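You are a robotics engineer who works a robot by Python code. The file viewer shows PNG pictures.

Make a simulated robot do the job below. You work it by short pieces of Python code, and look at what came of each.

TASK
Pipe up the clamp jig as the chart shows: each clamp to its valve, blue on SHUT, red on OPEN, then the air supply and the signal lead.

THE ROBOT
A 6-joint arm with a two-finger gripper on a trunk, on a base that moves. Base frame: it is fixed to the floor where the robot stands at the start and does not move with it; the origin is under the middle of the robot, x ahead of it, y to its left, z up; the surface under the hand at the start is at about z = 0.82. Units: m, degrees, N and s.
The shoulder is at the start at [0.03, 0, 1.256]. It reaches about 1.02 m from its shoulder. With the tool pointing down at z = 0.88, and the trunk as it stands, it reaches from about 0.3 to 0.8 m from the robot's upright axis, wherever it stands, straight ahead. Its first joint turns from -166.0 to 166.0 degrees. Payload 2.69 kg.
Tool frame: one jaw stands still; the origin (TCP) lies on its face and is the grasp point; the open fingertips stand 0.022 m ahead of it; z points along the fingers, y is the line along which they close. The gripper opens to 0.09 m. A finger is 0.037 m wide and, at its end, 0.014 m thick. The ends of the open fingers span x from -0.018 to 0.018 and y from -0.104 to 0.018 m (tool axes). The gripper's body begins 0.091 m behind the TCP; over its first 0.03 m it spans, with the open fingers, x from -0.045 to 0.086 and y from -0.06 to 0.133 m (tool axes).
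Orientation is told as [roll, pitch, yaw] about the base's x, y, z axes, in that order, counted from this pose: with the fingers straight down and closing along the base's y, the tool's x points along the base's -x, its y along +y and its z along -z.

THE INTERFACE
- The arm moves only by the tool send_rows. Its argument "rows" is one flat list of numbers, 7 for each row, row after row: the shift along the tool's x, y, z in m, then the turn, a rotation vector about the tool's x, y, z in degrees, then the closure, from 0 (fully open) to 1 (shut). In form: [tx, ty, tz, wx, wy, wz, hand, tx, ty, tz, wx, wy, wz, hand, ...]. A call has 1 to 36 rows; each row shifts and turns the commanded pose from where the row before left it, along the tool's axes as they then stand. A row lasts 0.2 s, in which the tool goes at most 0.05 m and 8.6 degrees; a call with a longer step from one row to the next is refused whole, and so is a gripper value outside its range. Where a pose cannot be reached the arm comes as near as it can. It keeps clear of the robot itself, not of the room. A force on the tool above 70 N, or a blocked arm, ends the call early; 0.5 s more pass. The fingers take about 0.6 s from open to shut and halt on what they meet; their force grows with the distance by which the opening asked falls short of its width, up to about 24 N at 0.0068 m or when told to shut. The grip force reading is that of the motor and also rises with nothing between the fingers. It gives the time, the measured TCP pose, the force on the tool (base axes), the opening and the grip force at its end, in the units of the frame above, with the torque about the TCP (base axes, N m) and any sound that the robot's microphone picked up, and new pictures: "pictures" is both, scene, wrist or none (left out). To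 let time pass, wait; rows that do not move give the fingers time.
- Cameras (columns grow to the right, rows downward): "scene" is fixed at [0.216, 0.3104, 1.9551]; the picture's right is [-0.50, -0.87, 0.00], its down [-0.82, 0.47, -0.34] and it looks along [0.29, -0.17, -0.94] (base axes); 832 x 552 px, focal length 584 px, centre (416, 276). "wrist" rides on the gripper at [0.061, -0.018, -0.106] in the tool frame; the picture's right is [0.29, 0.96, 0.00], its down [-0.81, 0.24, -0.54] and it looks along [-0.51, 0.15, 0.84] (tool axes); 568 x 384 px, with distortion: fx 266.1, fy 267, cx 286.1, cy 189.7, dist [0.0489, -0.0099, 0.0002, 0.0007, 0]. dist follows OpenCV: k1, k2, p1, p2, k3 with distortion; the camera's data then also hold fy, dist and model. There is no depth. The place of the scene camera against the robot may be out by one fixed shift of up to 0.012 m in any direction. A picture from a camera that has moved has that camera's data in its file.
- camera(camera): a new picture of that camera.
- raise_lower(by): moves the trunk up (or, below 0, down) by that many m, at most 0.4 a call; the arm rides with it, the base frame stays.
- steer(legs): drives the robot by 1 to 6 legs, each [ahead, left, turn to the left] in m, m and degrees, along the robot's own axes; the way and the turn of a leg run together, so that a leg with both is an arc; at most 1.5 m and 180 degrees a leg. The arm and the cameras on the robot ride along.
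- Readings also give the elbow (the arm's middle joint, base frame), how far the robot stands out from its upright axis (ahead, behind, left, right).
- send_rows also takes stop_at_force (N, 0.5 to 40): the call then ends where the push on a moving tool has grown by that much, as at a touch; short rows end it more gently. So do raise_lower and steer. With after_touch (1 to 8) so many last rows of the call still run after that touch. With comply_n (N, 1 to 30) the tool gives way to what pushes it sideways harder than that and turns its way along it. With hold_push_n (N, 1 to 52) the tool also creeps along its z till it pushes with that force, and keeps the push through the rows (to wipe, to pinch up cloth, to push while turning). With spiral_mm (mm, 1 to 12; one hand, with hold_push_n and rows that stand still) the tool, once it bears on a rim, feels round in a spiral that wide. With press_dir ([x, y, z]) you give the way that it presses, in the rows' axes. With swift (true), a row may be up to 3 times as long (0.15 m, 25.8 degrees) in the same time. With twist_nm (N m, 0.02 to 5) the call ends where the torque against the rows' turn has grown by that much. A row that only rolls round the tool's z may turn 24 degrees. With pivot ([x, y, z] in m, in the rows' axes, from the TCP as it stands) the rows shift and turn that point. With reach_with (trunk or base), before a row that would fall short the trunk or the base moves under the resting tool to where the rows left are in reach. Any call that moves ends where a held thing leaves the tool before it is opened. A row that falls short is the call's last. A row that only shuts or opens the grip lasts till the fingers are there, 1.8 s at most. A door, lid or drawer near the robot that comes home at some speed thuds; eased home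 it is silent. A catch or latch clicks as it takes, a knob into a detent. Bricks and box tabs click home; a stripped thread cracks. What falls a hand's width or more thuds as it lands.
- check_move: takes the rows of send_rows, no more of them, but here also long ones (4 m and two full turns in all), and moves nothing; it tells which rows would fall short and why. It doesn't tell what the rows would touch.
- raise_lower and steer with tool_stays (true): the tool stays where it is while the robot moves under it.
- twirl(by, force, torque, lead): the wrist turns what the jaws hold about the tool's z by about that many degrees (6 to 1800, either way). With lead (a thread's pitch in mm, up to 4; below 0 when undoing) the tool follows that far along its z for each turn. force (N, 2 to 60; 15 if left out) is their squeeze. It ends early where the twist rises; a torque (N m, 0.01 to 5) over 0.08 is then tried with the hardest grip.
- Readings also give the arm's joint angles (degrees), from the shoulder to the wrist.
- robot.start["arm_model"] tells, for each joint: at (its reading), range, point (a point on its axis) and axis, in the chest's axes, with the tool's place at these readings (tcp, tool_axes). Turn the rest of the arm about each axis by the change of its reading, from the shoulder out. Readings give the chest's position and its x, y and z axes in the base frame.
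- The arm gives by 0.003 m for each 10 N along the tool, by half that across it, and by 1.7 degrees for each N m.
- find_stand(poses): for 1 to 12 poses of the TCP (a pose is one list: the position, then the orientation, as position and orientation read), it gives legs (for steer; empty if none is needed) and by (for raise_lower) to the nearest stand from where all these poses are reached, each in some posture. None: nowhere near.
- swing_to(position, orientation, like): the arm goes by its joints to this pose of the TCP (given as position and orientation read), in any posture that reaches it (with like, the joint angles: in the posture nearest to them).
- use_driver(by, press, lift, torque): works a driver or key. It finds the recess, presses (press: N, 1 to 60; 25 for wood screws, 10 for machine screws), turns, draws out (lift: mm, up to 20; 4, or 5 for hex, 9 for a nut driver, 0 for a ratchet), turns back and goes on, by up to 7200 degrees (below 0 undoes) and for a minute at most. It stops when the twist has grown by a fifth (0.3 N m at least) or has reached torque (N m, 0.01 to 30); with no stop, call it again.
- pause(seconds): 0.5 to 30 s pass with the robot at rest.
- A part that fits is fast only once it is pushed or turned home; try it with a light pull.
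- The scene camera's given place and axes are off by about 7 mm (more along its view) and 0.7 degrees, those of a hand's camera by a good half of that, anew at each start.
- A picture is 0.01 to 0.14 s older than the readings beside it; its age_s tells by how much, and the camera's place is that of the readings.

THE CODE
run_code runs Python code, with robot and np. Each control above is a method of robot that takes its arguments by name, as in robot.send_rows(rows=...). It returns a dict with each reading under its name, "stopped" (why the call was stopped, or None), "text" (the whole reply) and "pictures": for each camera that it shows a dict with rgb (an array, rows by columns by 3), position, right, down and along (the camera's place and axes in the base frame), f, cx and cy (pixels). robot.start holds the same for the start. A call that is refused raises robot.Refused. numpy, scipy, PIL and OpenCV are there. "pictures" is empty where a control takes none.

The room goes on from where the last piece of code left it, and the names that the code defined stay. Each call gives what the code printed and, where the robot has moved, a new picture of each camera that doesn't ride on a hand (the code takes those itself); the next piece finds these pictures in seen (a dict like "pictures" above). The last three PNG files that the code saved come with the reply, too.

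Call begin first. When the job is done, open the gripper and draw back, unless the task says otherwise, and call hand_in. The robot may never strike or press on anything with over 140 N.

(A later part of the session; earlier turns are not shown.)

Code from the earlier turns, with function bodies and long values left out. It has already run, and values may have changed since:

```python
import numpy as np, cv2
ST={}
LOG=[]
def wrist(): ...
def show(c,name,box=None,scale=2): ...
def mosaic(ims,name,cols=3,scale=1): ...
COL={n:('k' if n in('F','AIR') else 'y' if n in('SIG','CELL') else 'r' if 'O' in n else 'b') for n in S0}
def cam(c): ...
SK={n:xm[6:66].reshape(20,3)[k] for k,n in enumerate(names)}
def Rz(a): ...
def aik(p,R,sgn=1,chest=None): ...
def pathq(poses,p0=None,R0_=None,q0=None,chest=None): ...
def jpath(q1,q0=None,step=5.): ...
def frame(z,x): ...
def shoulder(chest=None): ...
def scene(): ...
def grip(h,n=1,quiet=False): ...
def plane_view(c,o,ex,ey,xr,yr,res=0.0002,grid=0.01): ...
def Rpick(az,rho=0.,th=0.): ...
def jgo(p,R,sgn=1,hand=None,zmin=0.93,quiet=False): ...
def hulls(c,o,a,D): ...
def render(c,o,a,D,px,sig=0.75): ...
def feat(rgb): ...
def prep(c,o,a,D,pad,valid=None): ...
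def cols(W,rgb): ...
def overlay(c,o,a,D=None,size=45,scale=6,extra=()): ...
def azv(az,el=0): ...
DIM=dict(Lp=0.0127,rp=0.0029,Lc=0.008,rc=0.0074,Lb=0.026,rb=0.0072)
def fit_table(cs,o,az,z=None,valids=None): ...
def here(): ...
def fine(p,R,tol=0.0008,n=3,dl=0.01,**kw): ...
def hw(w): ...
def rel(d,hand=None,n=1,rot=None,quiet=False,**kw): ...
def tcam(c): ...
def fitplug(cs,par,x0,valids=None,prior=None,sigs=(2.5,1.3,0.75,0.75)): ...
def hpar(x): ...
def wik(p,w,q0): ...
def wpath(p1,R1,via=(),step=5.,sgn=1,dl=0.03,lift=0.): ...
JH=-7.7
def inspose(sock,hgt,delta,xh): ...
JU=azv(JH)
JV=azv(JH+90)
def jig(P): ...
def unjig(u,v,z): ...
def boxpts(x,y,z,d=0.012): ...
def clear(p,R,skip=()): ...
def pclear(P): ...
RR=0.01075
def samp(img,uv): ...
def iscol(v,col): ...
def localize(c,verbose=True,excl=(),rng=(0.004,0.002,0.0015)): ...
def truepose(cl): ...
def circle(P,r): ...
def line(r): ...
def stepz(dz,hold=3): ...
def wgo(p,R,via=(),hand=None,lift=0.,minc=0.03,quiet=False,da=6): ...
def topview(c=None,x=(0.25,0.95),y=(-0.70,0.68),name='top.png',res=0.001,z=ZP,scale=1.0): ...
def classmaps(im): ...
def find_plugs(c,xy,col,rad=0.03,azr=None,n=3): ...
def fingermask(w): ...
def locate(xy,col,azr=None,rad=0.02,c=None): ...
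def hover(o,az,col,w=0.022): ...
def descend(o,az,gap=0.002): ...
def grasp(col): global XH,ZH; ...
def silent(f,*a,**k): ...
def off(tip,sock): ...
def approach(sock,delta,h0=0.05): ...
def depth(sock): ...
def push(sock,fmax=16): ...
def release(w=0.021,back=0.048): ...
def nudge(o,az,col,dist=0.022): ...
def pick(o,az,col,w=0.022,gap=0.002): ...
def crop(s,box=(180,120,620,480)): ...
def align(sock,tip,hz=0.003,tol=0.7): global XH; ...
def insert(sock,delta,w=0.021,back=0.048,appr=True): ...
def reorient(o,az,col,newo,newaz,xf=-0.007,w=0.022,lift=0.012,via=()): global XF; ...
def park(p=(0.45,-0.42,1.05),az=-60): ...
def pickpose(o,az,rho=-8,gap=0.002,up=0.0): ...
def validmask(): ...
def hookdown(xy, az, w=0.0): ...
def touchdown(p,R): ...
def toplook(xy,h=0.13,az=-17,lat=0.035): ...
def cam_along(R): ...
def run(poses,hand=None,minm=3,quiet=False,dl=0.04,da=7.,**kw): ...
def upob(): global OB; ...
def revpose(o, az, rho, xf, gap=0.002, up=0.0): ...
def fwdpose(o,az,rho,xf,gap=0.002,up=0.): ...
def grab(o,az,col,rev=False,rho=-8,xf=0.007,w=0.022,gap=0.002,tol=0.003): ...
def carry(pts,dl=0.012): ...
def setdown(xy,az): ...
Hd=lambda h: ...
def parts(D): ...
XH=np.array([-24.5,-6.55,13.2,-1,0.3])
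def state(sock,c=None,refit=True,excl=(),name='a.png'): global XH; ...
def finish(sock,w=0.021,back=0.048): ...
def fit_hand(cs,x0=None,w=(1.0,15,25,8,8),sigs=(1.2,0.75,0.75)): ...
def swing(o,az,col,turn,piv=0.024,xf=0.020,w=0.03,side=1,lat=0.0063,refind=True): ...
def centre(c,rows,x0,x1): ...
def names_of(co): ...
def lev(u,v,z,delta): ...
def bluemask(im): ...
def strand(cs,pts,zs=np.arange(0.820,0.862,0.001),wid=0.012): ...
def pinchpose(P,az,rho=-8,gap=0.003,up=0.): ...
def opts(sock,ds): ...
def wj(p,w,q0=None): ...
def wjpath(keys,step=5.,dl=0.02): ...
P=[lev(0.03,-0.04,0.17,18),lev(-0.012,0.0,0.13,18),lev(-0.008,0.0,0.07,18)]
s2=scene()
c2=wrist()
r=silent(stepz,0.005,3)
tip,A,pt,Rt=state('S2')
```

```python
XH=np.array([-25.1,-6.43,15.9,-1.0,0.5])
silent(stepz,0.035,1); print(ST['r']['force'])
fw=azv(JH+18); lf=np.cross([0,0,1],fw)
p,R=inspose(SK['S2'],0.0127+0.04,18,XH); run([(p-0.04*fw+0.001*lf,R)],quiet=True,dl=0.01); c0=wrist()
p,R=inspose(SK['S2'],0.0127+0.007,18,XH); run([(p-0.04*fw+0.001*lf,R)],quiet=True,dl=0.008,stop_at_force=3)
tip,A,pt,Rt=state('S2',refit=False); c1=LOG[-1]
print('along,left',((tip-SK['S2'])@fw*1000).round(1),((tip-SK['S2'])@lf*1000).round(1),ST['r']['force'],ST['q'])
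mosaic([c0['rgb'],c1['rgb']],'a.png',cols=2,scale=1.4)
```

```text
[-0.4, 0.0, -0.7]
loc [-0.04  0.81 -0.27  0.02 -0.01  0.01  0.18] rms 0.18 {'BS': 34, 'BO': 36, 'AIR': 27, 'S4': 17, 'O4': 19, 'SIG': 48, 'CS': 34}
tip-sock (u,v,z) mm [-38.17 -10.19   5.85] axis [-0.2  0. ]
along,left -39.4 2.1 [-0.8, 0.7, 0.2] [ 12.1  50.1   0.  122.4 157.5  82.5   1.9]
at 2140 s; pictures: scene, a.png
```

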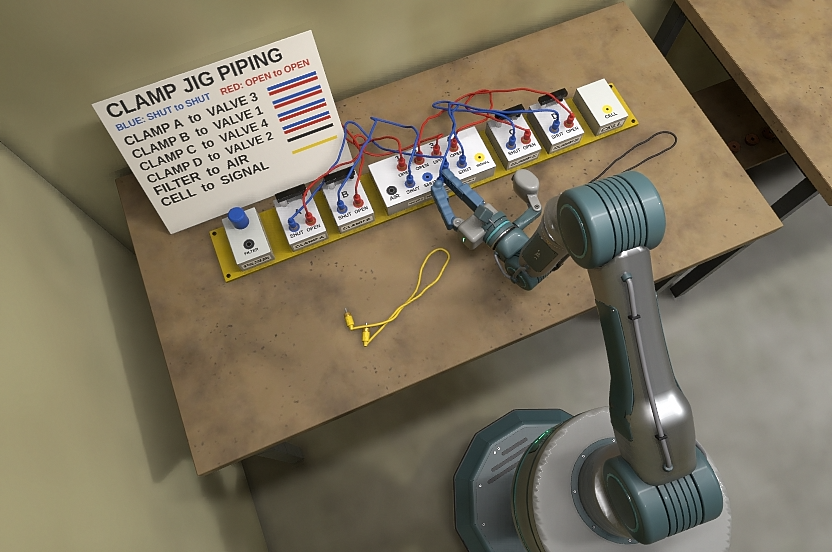

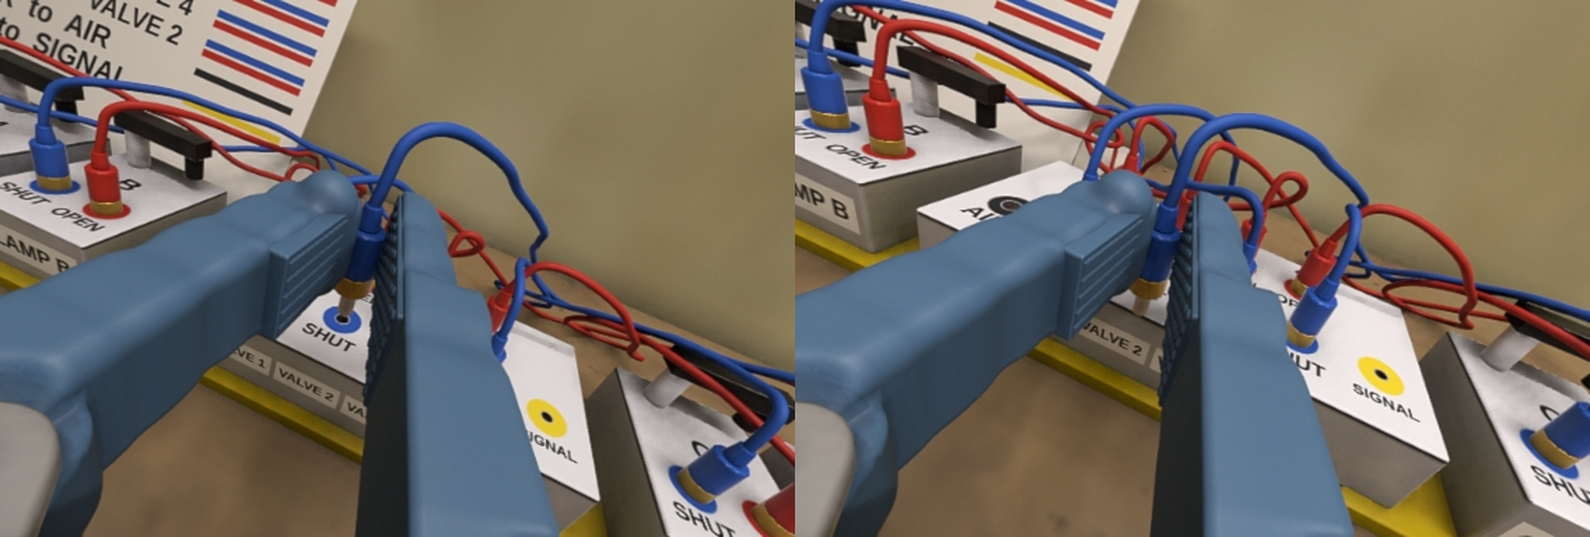

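```python
ims=[]
for k,(dx,dz) in enumerate([(0.02,-0.001),(0.012,0),(0.008,0)]):
    r=rel(fw*dx+[0,0,dz],n=int(dx/0.002),quiet=True,stop_at_force=3)
    r2=silent(stepz,0.0,2)
    tip,A,pt,Rt=silent(state,'S2',refit=False); ims.append(cv2.resize(LOG[-1]['rgb'][60:280,150:400],None,fx=2,fy=2,interpolation=cv2.INTER_CUBIC))
    print('along,left,z',((tip-SK['S2'])@fw*1000).round(1),((tip-SK['S2'])@lf*1000).round(1),off(tip,'S2').round(1),r2['mean force'])
    if r['stopped']: break
mosaic(ims,'a.png',cols=3)
```

```text
along,left,z -19.0 2.8 [-19.   -3.2   3.8] [0.13, 0.26, -0.25]
along,left,z -7.7 2.1 [-8.  -0.4  3.7] [0.17, 0.08, -0.5]
along,left,z 0.9 3.0 [-0.1  3.1  4.4] [0.01, -0.07, 0.03]
at 2147 s; pictures: scene, a.png
```

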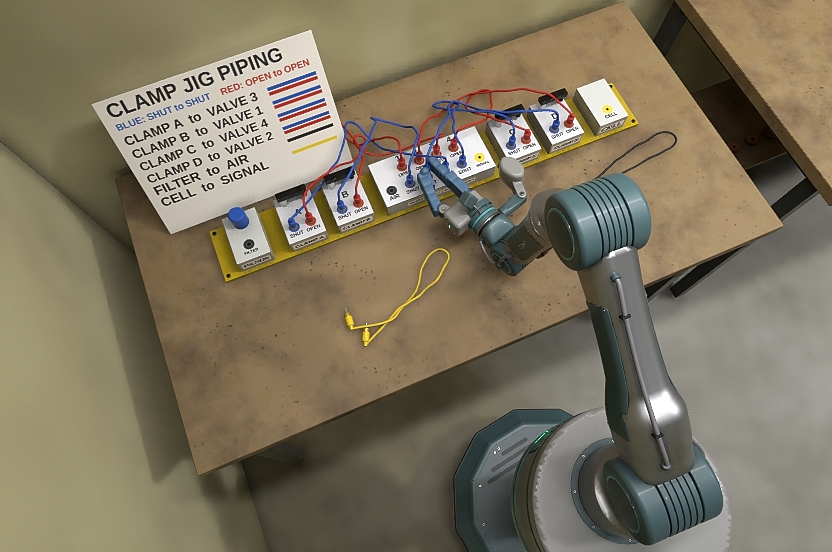

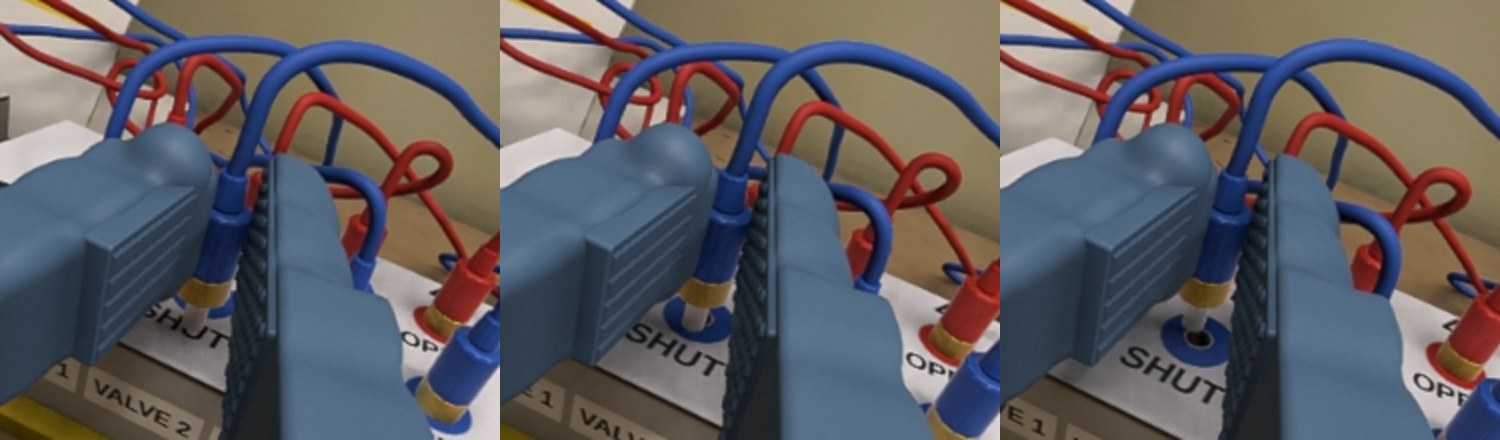

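```python
ZH=15.9
for i in range(5):
    d=off(tip,'S2'); e=-(d[0]-0.5)*JU-(d[1]-0.0)*JV
    if np.linalg.norm(e)<0.55: break
    rel(e/1000*0.7,n=2,quiet=True,stop_at_force=3); r2=silent(stepz,0.0,2)
    tip,A,pt,Rt=silent(state,'S2',refit=False); print(off(tip,'S2').round(2),r2['mean force'])
show(ST['ov'],'a.png',scale=0.8)
```

```text
[-0.05  0.2   4.6 ] [-0.32, 0.08, -0.28]
[0.02 0.16 4.12] [0.04, 0.08, -0.46]
at 2150 s; pictures: scene, a.png
```

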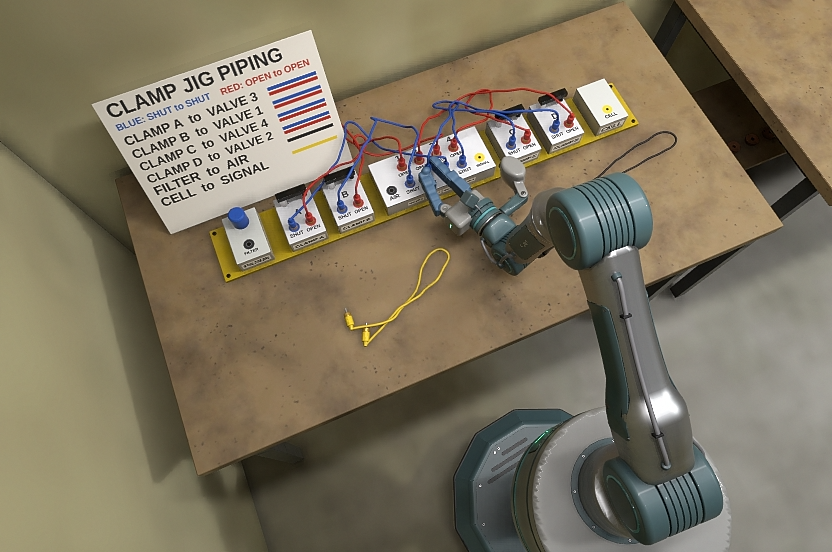

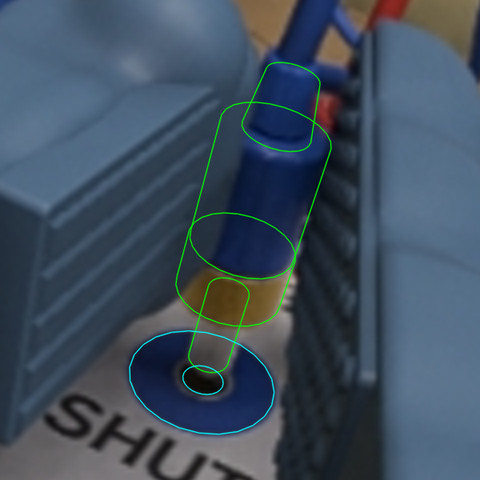

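```python
finish('S2',w=0.0185)
```

```text
t 2151.9 p [0.7227, -0.0421, 0.9095] F [0.3, 0.2, 1.3] T [0.03, 0.02, 0.02] w 0.0101 ["stopped in row 8: the force on the tool changed by as much as was asked; the commanded pose now lies on the row's line, as far along as the tool got"]
entered [ 0.65 -0.31 -1.  ] [0.3, 0.2, 1.3]
entered [ 1.24  0.25 -3.2 ] [0.99, 1.21, 2.37]
['heard: snap'] at step 6
forces [2.26, 2.32, 4.22, 7.67, 10.91, 9.21, 9.13, 11.65, 17.39] depth [  0.88  -0.12 -13.55] lateral F [-3.06, 0.97]
pull [13.64, 8.85, 4.42, -0.01, -1.58, -6.7] depth [  0.52  -0.31 -13.64]
SEATED
at 2170 s; pictures: scene, a.png, b.png
```

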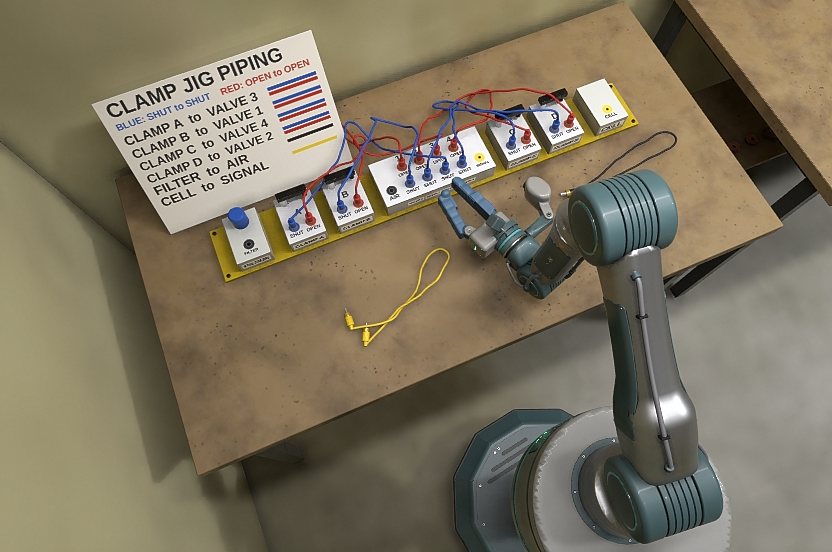

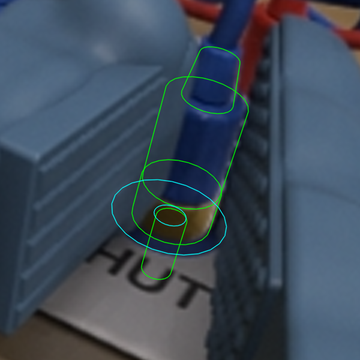

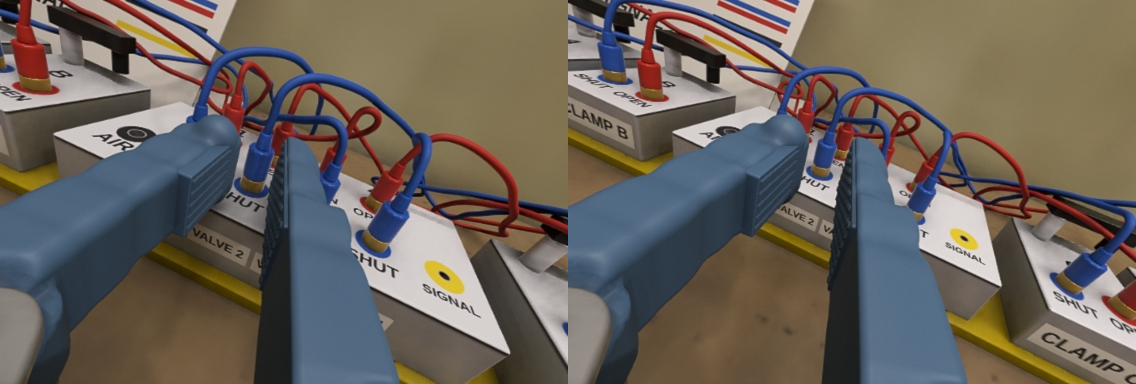

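```python
run([(ST['p']+[-0.03,0,0.13],ST['R'])],quiet=True)
p,R=toplook((0.555,-0.29),h=0.08,az=85); print(clear(p,R),aik(p,R).round(0))
wgo(p,R,hand=hw(0.09),quiet=True,via=[(0.58,-0.15,1.08)]); c=wrist(); show(c,'a.png',scale=2)
topview(cam(c),x=(0.50,0.62),y=(-0.38,-0.24),res=0.00015,name='b.png')
print(COL,RR)
```

```text
(np.float64(0.048), ('fing', 'table')) [ 18.  33.   0. 107. -39.  41. -73.]
{'F': 'k', 'AS': 'b', 'AO': 'r', 'BS': 'b', 'BO': 'r', 'AIR': 'k', 'S1': 'b', 'S2': 'b', 'S3': 'b', 'S4': 'b', 'O1': 'r', 'O2': 'r', 'O3': 'r', 'O4': 'r', 'SIG': 'y', 'CS': 'b', 'CO': 'r', 'DS': 'b', 'DO': 'r', 'CELL': 'y'} 0.01075
at 2186 s; pictures: scene, a.png, b.png
```

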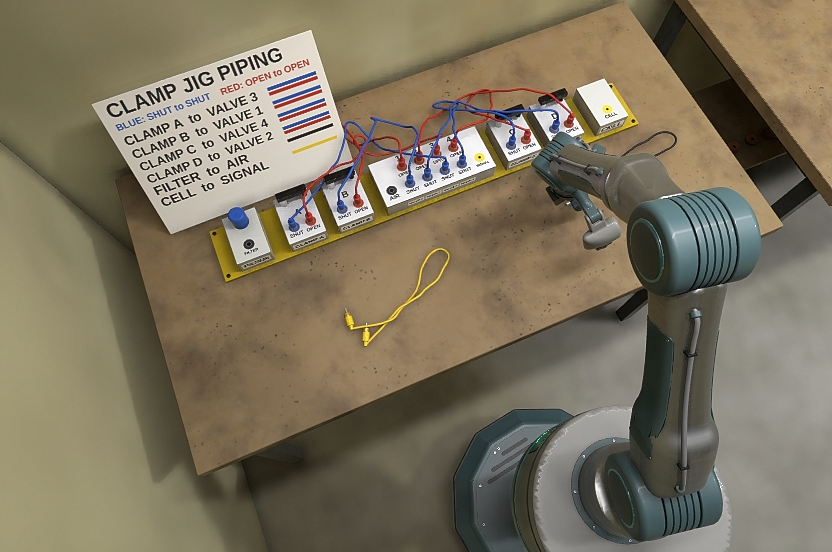

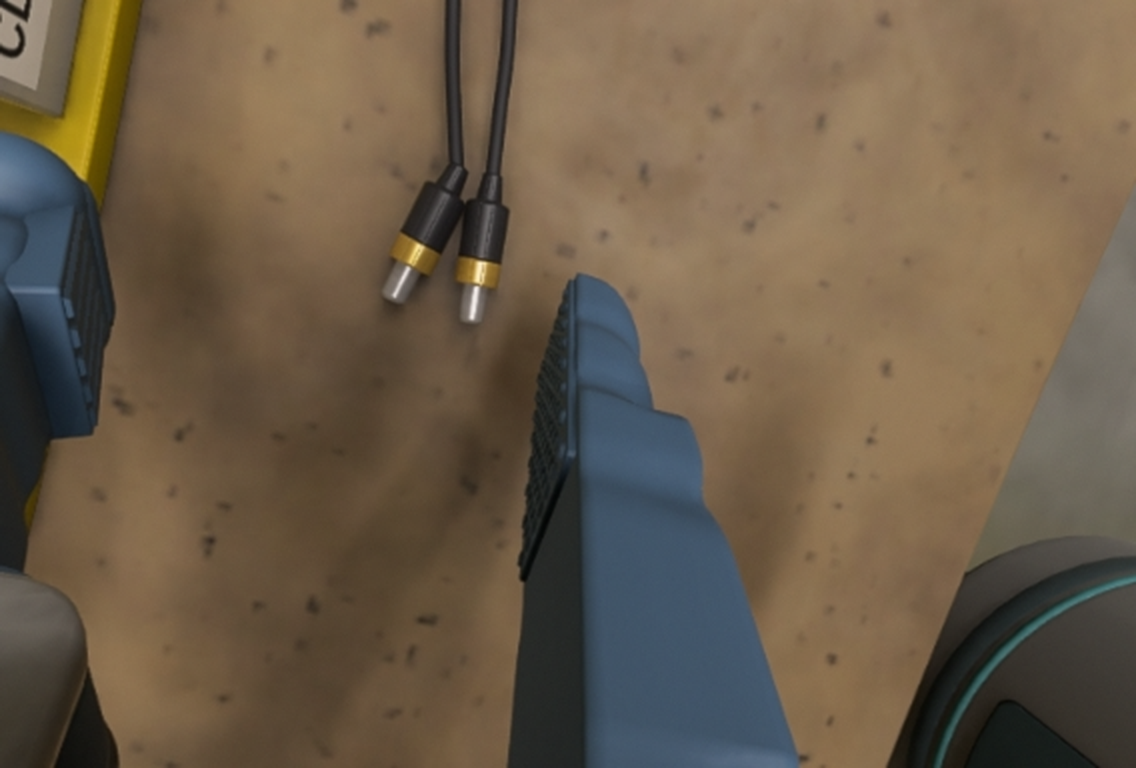

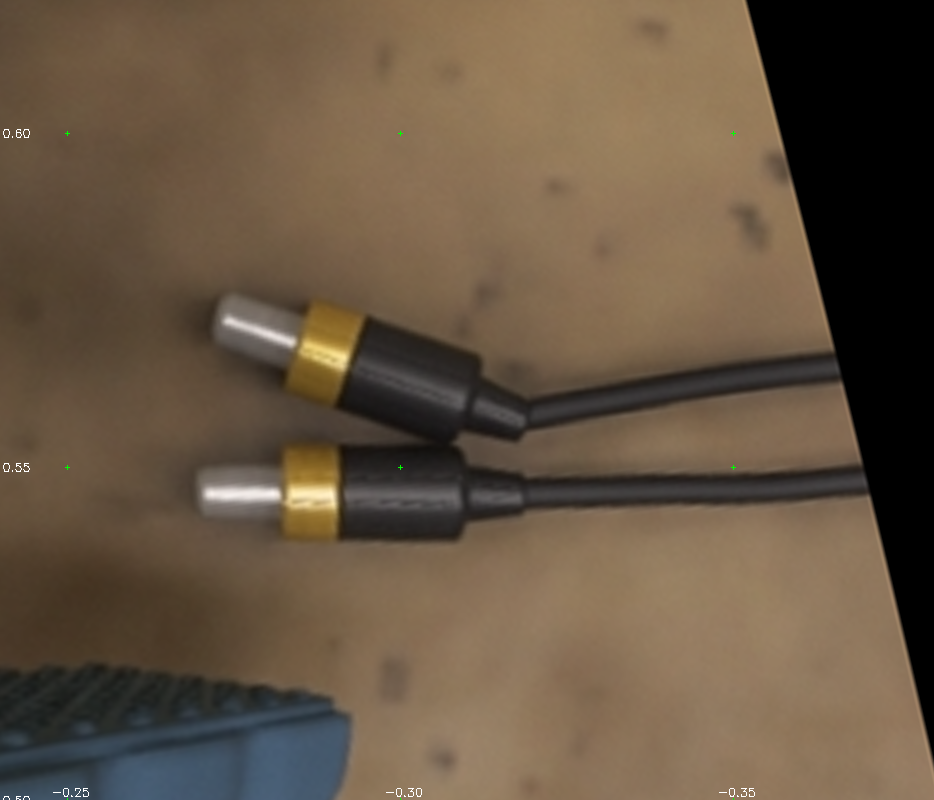

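```python
DIM['rp']=0.0039
run([(ST['p']+[0,0,0.06],ST['R'])],quiet=True)
p,R,c=hookdown((0.56,-0.40),-88,w=0.05)
topview(cam(c),x=(0.50,0.62),y=(-0.47,-0.27),res=0.0002,z=0.823,name='b.png'); show(c,'a.png',scale=1.4)
```

```text
at 2200 s; pictures: scene, b.png, a.png
```

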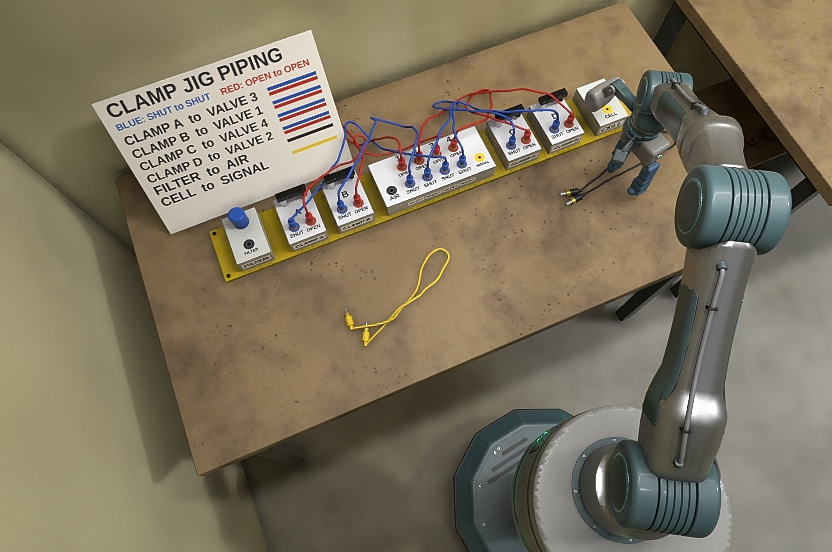

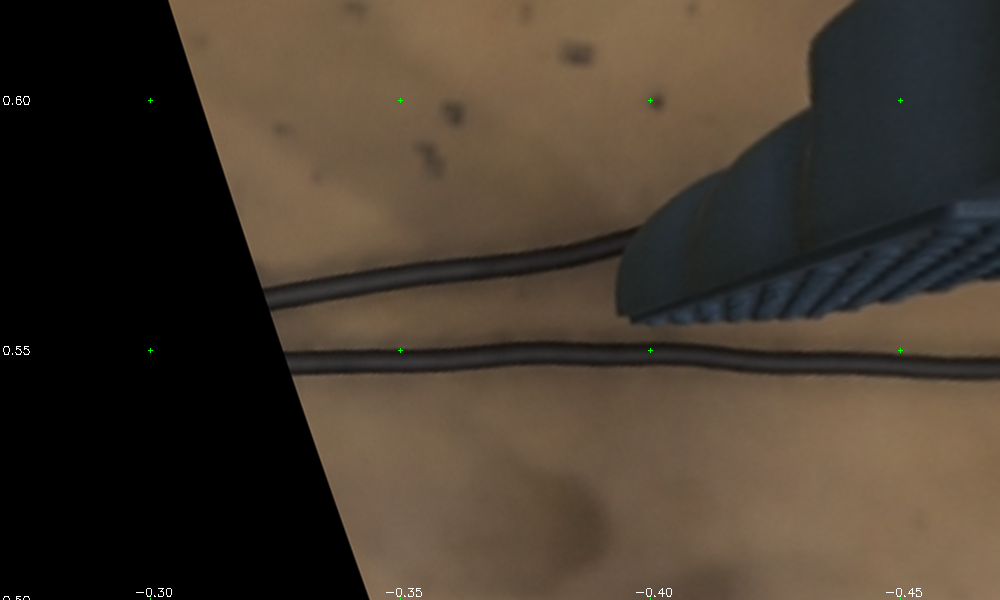

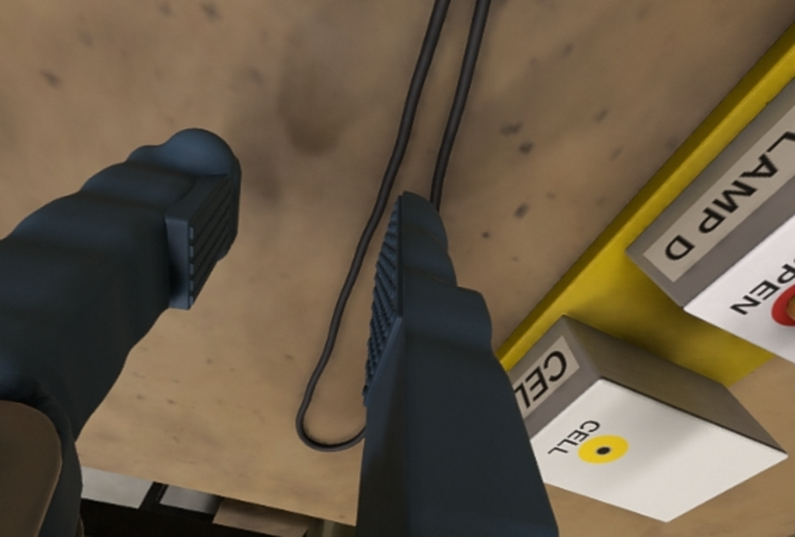

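```python
e=touchdown(p+[0.0007,0,0],R)
rel([-0.012,0.012,-0.0005],n=4,quiet=True); rel([-0.045,0.018,0],n=10,quiet=True); rel([0.004,0,0],quiet=True); rel([0,0,0.05],n=4,quiet=True)
p,R=toplook((0.53,-0.29),h=0.08,az=-88); run([(p,R)],quiet=True); c=wrist(); print(clear(p,R))
topview(cam(c),x=(0.44,0.64),y=(-0.42,-0.22),res=0.00025,name='b.png'); print(find_plugs(cam(c),(0.52,-0.28),'k',0.06,n=3))
```

```text
t 2204.9 p [0.556, -0.3985, 0.8429] F [0.6, -0.2, 0.5] T [-0.02, 0.02, 0.0] w 0.0494 ["stopped in row 12: the force on the tool changed by as much as was asked; the commanded pose now lies on the row's line, as far along as the tool got"]
touch 0.4
(np.float64(0.0356), ('side', 10))
[(array([ 0.5002, -0.2704,  0.828 ]), 78.0, 1.36), (array([ 0.5667, -0.2851,  0.828 ]), 72.0, 1.03), (array([ 0.51  , -0.2774,  0.828 ]), 36.0, 1.02)]
at 2213 s; pictures: scene, b.png
```

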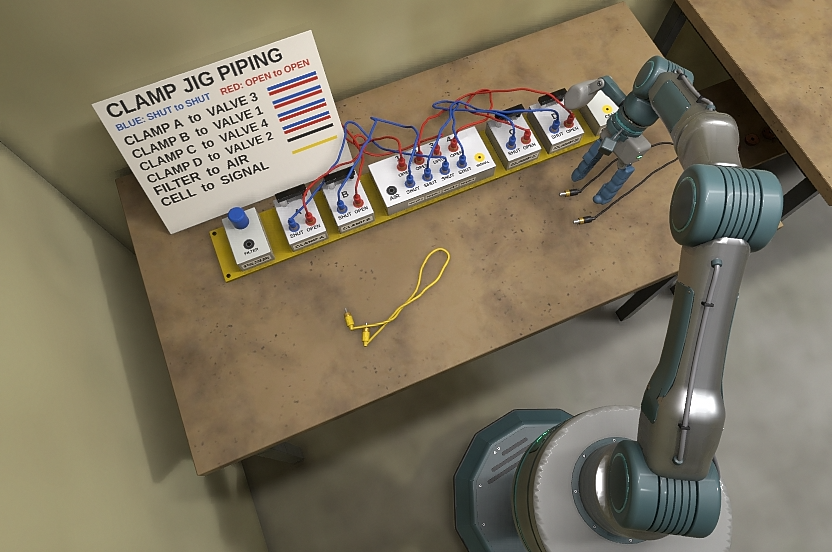

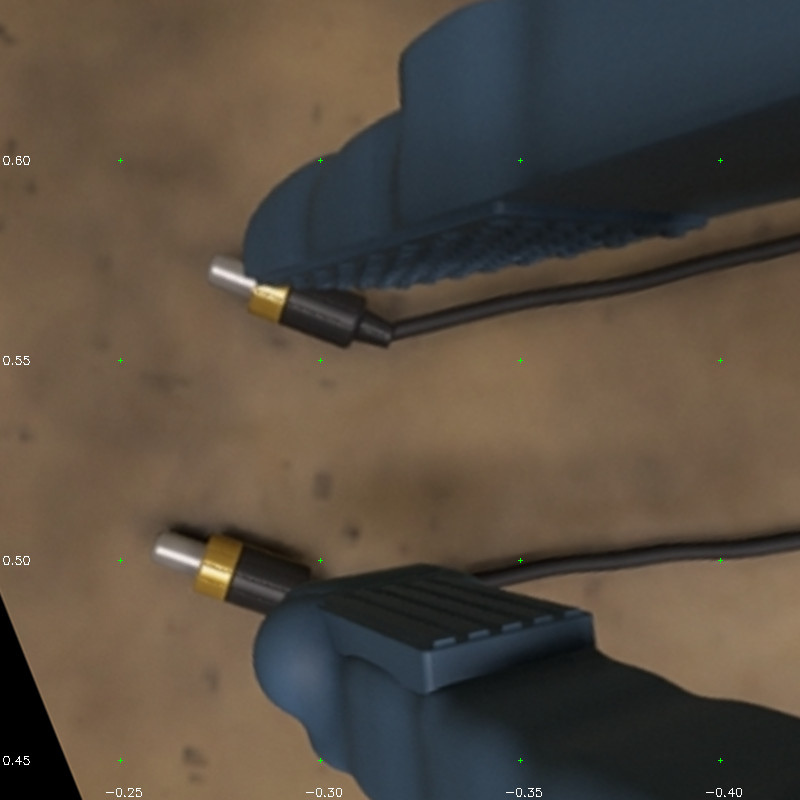

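```python
opts('AIR',(-20,-15,-12,-8)); opts('F',(-15,-10,-5,0,5))
run([(ST['p']+[-0.02,0,0.05],ST['R'])],quiet=True)
pick(np.array([0.5667,-0.284]),71,'k')
```

```text
AIR -20 [ -18.   57.    0.  105. -132.   77.  -14.] 31.7 32.6 (np.float64(0.0052), ('fing', 0)) (np.float64(0.0288), ('body', 'table'))
AIR -15 [ -17.   56.    0.  108. -139.   77.  -12.] 24.5 25.4 (np.float64(0.0052), ('fing', 0)) (np.float64(0.0288), ('body', 'table'))
AIR -12 [ -15.   56.    0.  109. -144.   77.  -10.] 20.1 20.9 (np.float64(0.0053), ('fing', 0)) (np.float64(0.0288), ('body', 'table'))
AIR -8 [ -14.   55.    0.  111. -150.   78.   -8.] 14.1 14.8 (np.float64(0.0053), ('fing', 0)) (np.float64(0.0288), ('body', 'table'))
F -15 [ -41.   73.    0.   62. -109.   72.  -43.] 43.3 44.3 (np.float64(0.0053), ('fing', 0)) (np.float64(0.0286), ('body', 'table'))
F -10 [ -40.   70.    0.   68. -115.   69.  -38.] 45.8 47.1 (np.float64(0.0055), ('fing', 0)) (np.float64(0.0286), ('body', 'table'))
F -5 [ -39.   68.    0.   73. -122.   67.  -33.] 42.3 43.6 (np.float64(0.0055), ('fing', 0)) (np.float64(0.0286), ('body', 'table'))
F 0 [ -38.   67.    0.   78. -129.   66.  -28.] 35.3 36.7 (np.float64(0.0055), ('fing', 0)) (np.float64(0.0286), ('body', 'table'))
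F 5 [ -36.   65.    0.   81. -136.   64.  -24.] 28.1 29.4 (np.float64(0.0055), ('fing', 0)) (np.float64(0.0286), ('body', 'table'))
plug [ 0.5694 -0.2849  0.828 ] 69.6 score 1.67 cost 0.05
err before descent [ -0.6   1.8 -15.2]
t 2225.7 p [0.5539, -0.3059, 0.8412] F [-0.3, 0.6, 1.5] T [0.0, 0.03, 0.02] w 0.0216 ["stopped in row 12: the force on the tool changed by as much as was asked; the commanded pose now lies on the row's line, as far along as the tool got"]
touch height mm -1.1
t 2227.2 p [0.5547, -0.3047, 0.8417] F [-0.5, 0.0, -0.7] T [-0.01, -0.01, 0.0] w 0.0115 ['mean force: [0.27, -0.1, -0.03]']
hand [-24.75  -6.5   12.8   -1.09   0.16] 0.11 w 0.0115
at 2228 s; pictures: scene, a.png
```

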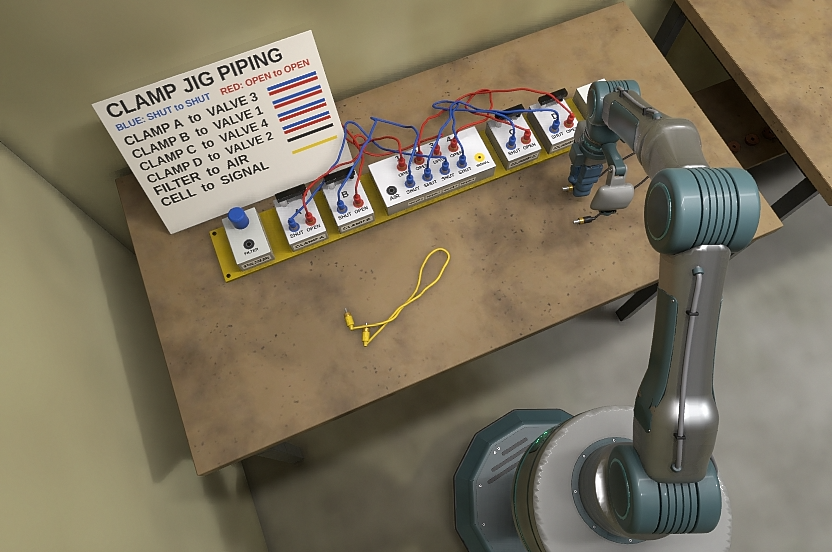

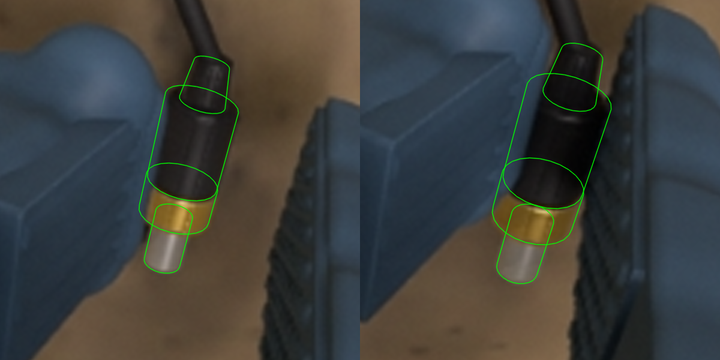

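```python
p,R=inspose(SK['AIR'],0.10,-14,XH); p=p-0.05*JU
P,Q=wpath(p,R,via=[(0.56,-0.26,0.97),(0.60,-0.08,1.03)],dl=0.02); print(pclear(P),Q[-1].round(0))
run(P,quiet=True,da=6,minm=1.5); s2=scene(); c2=wrist()
show(crop(s2,(330,80,730,340)),'b.png',scale=2.6); show(c2,'a.png',scale=1.6)
```

```text
(np.float64(0.0368), ('fing', 'table')) [ -19.   40.    0.  121. -138.   75.  -14.]
at 2236 s; pictures: scene, b.png, a.png
```

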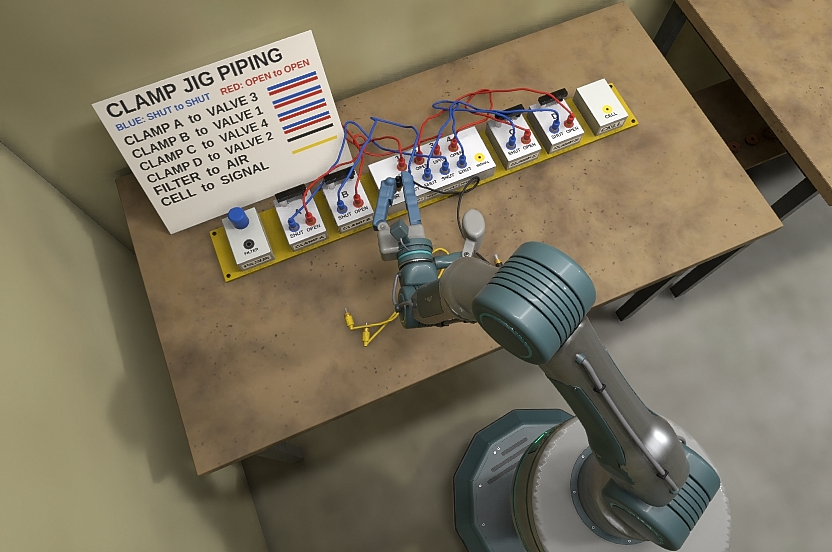

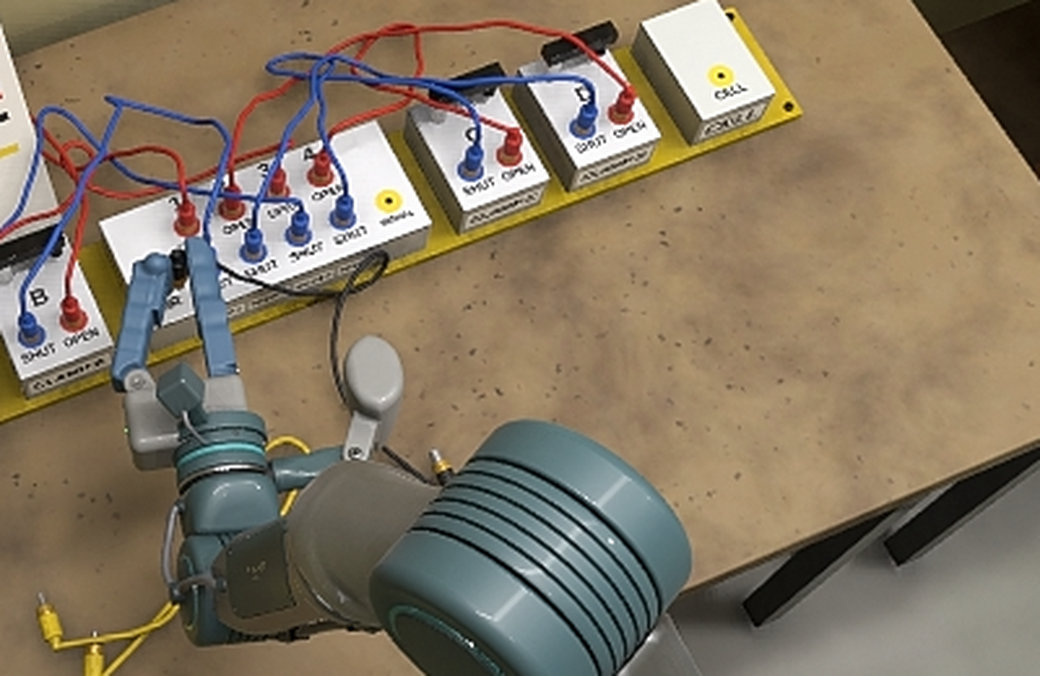

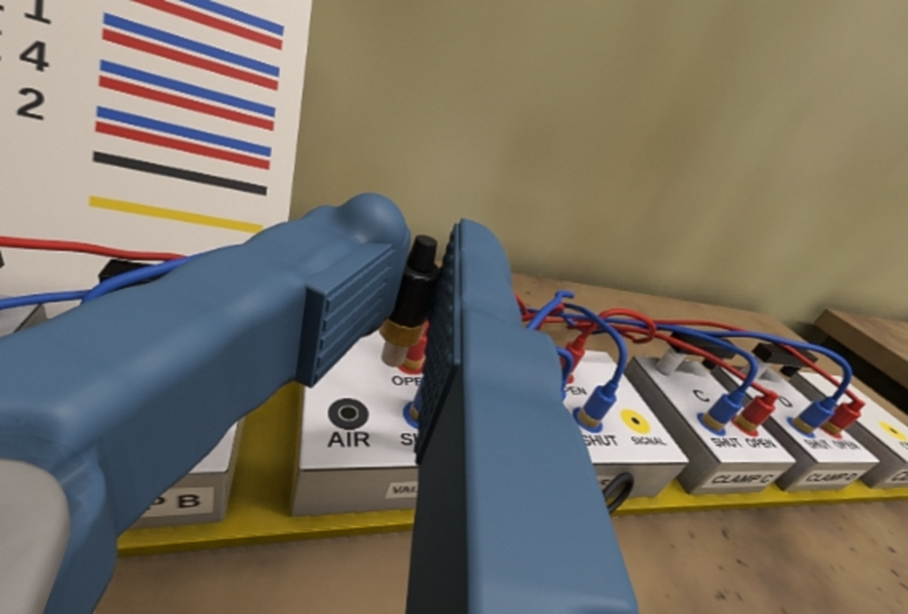

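```python
P=[(np.array([0.62,0.0,1.10]),Hd(-30)),(np.array([0.55,-0.15,1.28]),Hd(-55)),(np.array([0.52,-0.25,1.40]),Hd(-70))]
P2=[(np.array([0.52,-0.25,1.42]),Hd(-70)@Rz(a)) for a in (45,90,135,175)]
print([aik(*x).round(0) for x in P+P2],pathq(P+P2)[1])
run(P,quiet=True,dl=0.015,da=4); c0=wrist(); run(P2,quiet=True,dl=0.015,da=6); robot.pause(seconds=1.5); c1=wrist(); s1=scene()
mosaic([c0['rgb'],c1['rgb']],'a.png',cols=2,scale=1.3); show(crop(s1,(430,0,832,340)),'b.png',scale=2)
```

```text
[array([ -18.,   22.,    0.,  130., -129.,   72.,  -21.]), array([  -7.,    2.,    0.,  123., -107.,   67.,  -53.]), array([  3.,  -1.,   0., 106., -96.,  67., -74.]), array([  3.,  -1.,   0., 103., -95.,  67., -32.]), array([  3.,  -1.,   0., 103., -95.,  67.,  13.]), array([  3.,  -1.,   0., 103., -95.,  67.,  58.]), array([  3.,  -1.,   0., 103., -95.,  67.,  98.])] 16.832895368054466
at 2255 s; pictures: scene, a.png, b.png
```

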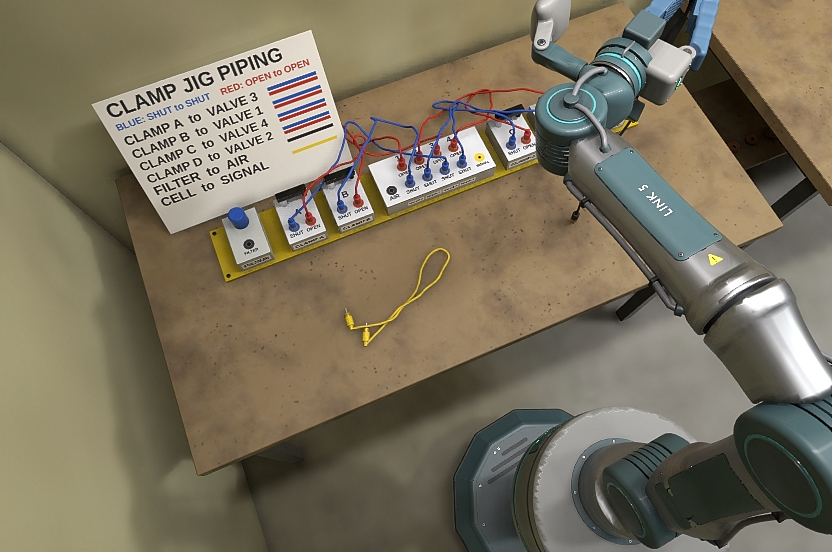

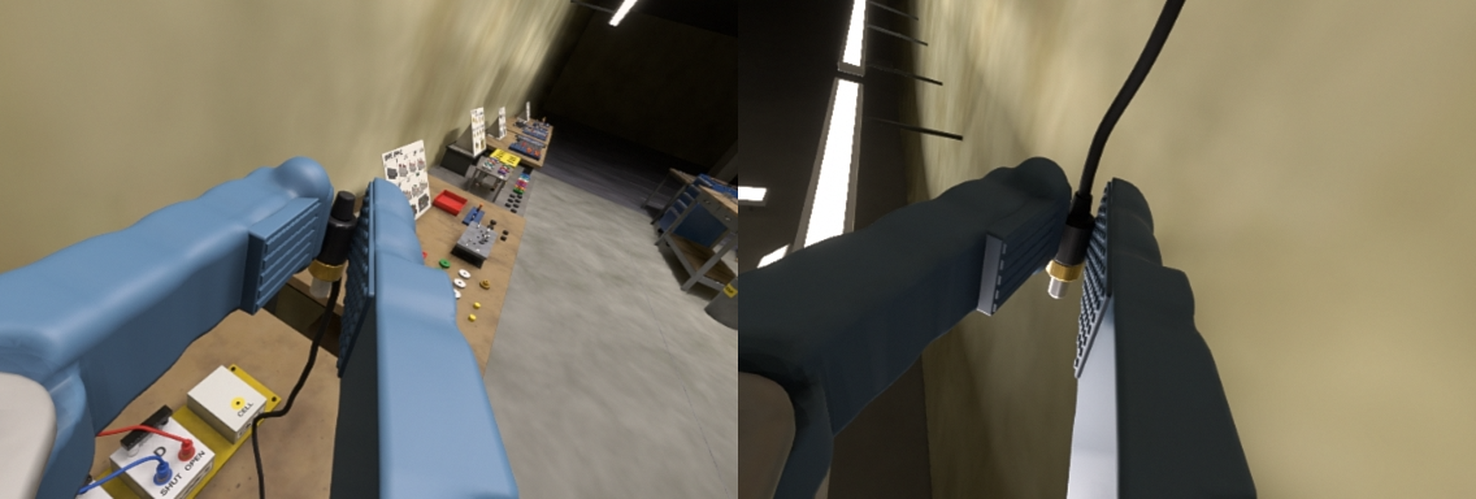

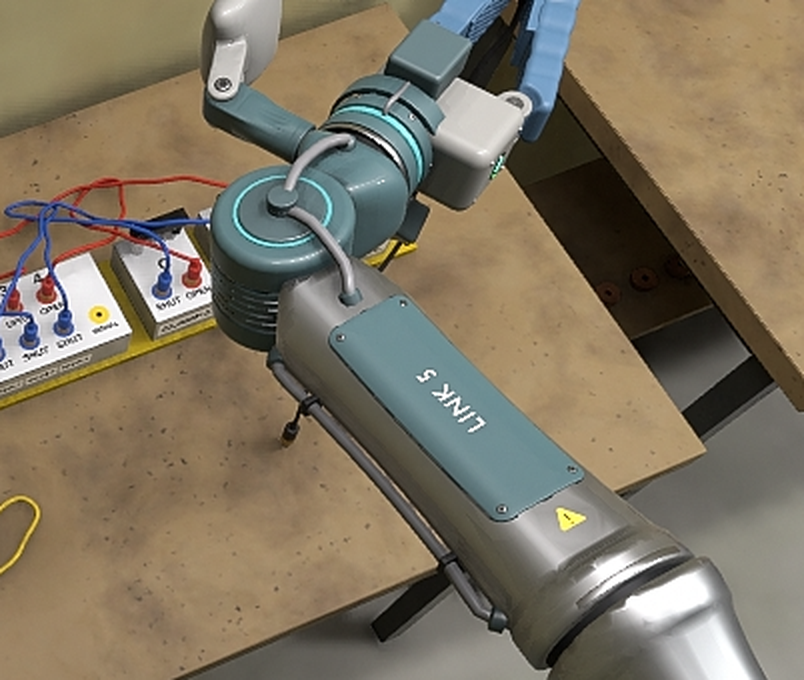

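```python
P2=[(np.array([0.52,-0.25,1.45]),Hd(-70)@Rz(170))]+[(np.array([0.52-0.02*k/4,-0.25-0.15*k/4,1.45]),Hd(-70)@Rz(a)) for k,a in enumerate((135,90,60,30,0))]
print([aik(*x).round(0) for x in P2],pathq(P2)[1])
run(P2[:3],quiet=True,dl=0.012,da=4); c0=wrist(); run(P2[3:],quiet=True,dl=0.012,da=4); robot.pause(seconds=1); c1=wrist(); s1=scene()
mosaic([c0['rgb'],c1['rgb']],'a.png',cols=2,scale=1.3); show(crop(s1,(430,0,832,340)),'b.png',scale=2)
```

```text
[array([  3.,  -1.,   0.,  98., -93.,  67.,  88.]), array([  3.,  -1.,   0.,  98., -93.,  67.,  53.]), array([  9.,  -1.,   0.,  99., -94.,  62.,   8.]), array([ 14.,  -1.,   0.,  98., -95.,  56., -21.]), array([ 19.,  -0.,   0.,  97., -96.,  51., -51.]), array([ 24.,   1.,   0.,  96., -97.,  46., -80.])] 41.199225174245385
at 2269 s; pictures: scene, a.png, b.png
```

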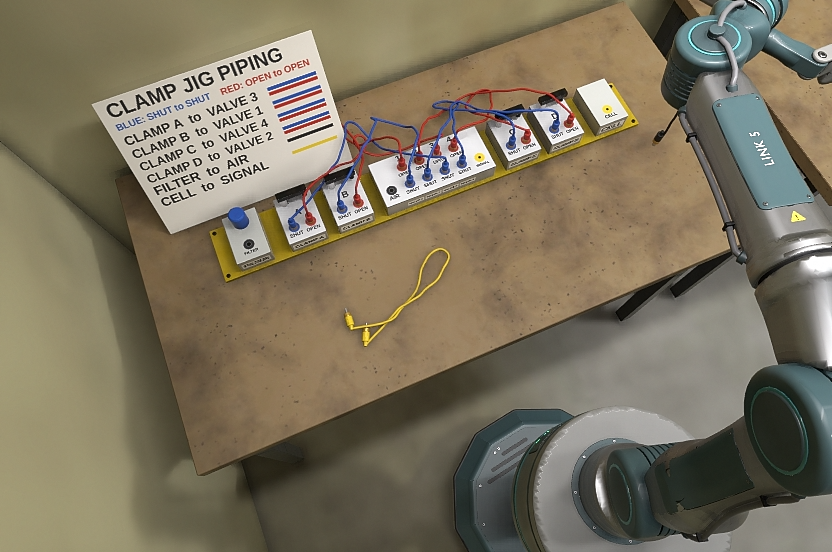

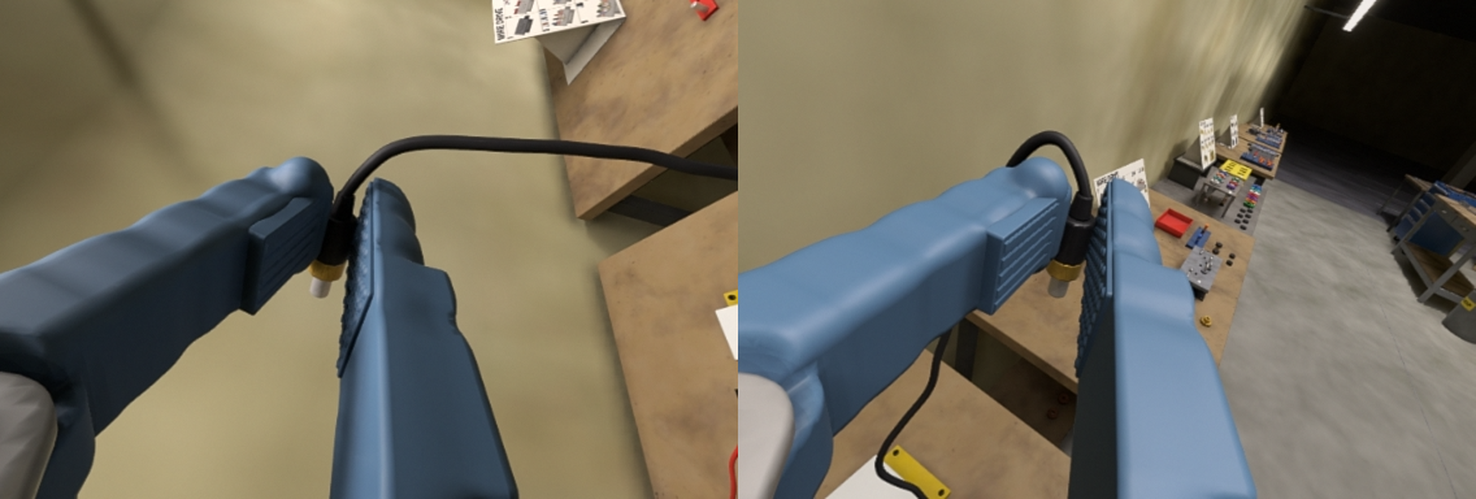

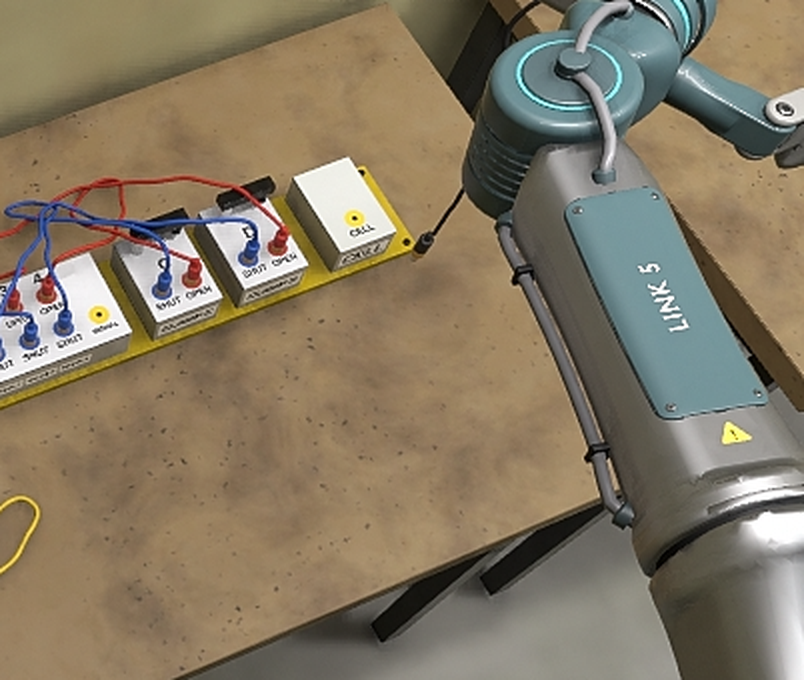

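```python
P=[]
for a_,r_ in [(-25,0.57),(-5,0.54),(15,0.55),(30,0.60),(41,0.66)]:
    P.append((np.array([r_*np.cos(np.radians(a_)),r_*np.sin(np.radians(a_)),1.45]),Hd(a_-28)))
P+=[(np.array([0.50,0.43,1.38]),Hd(13))]
print([aik(*x).round(0) for x in P],pathq(P)[1])
run(P,quiet=True,dl=0.014,da=3); robot.pause(seconds=1.5); c1=wrist(); s1=scene()
show(c1,'a.png',scale=1.4); show(crop(s1,(60,60,560,460)),'b.png',scale=2)
```

```text
[array([  8., -10.,   0., 107., -97.,  46., -80.]), array([-16., -14.,   0., 111., -96.,  49., -81.]), array([-37., -11.,   0., 109., -96.,  50., -80.]), array([-50.,  -4.,   0., 102., -97.,  48., -80.]), array([-59.,   5.,   0.,  92., -97.,  46., -81.]), array([ -58.,    6.,    0.,  102., -106.,   48.,  -66.])] 35.97823635142349
at 2291 s; pictures: scene, a.png, b.png
```

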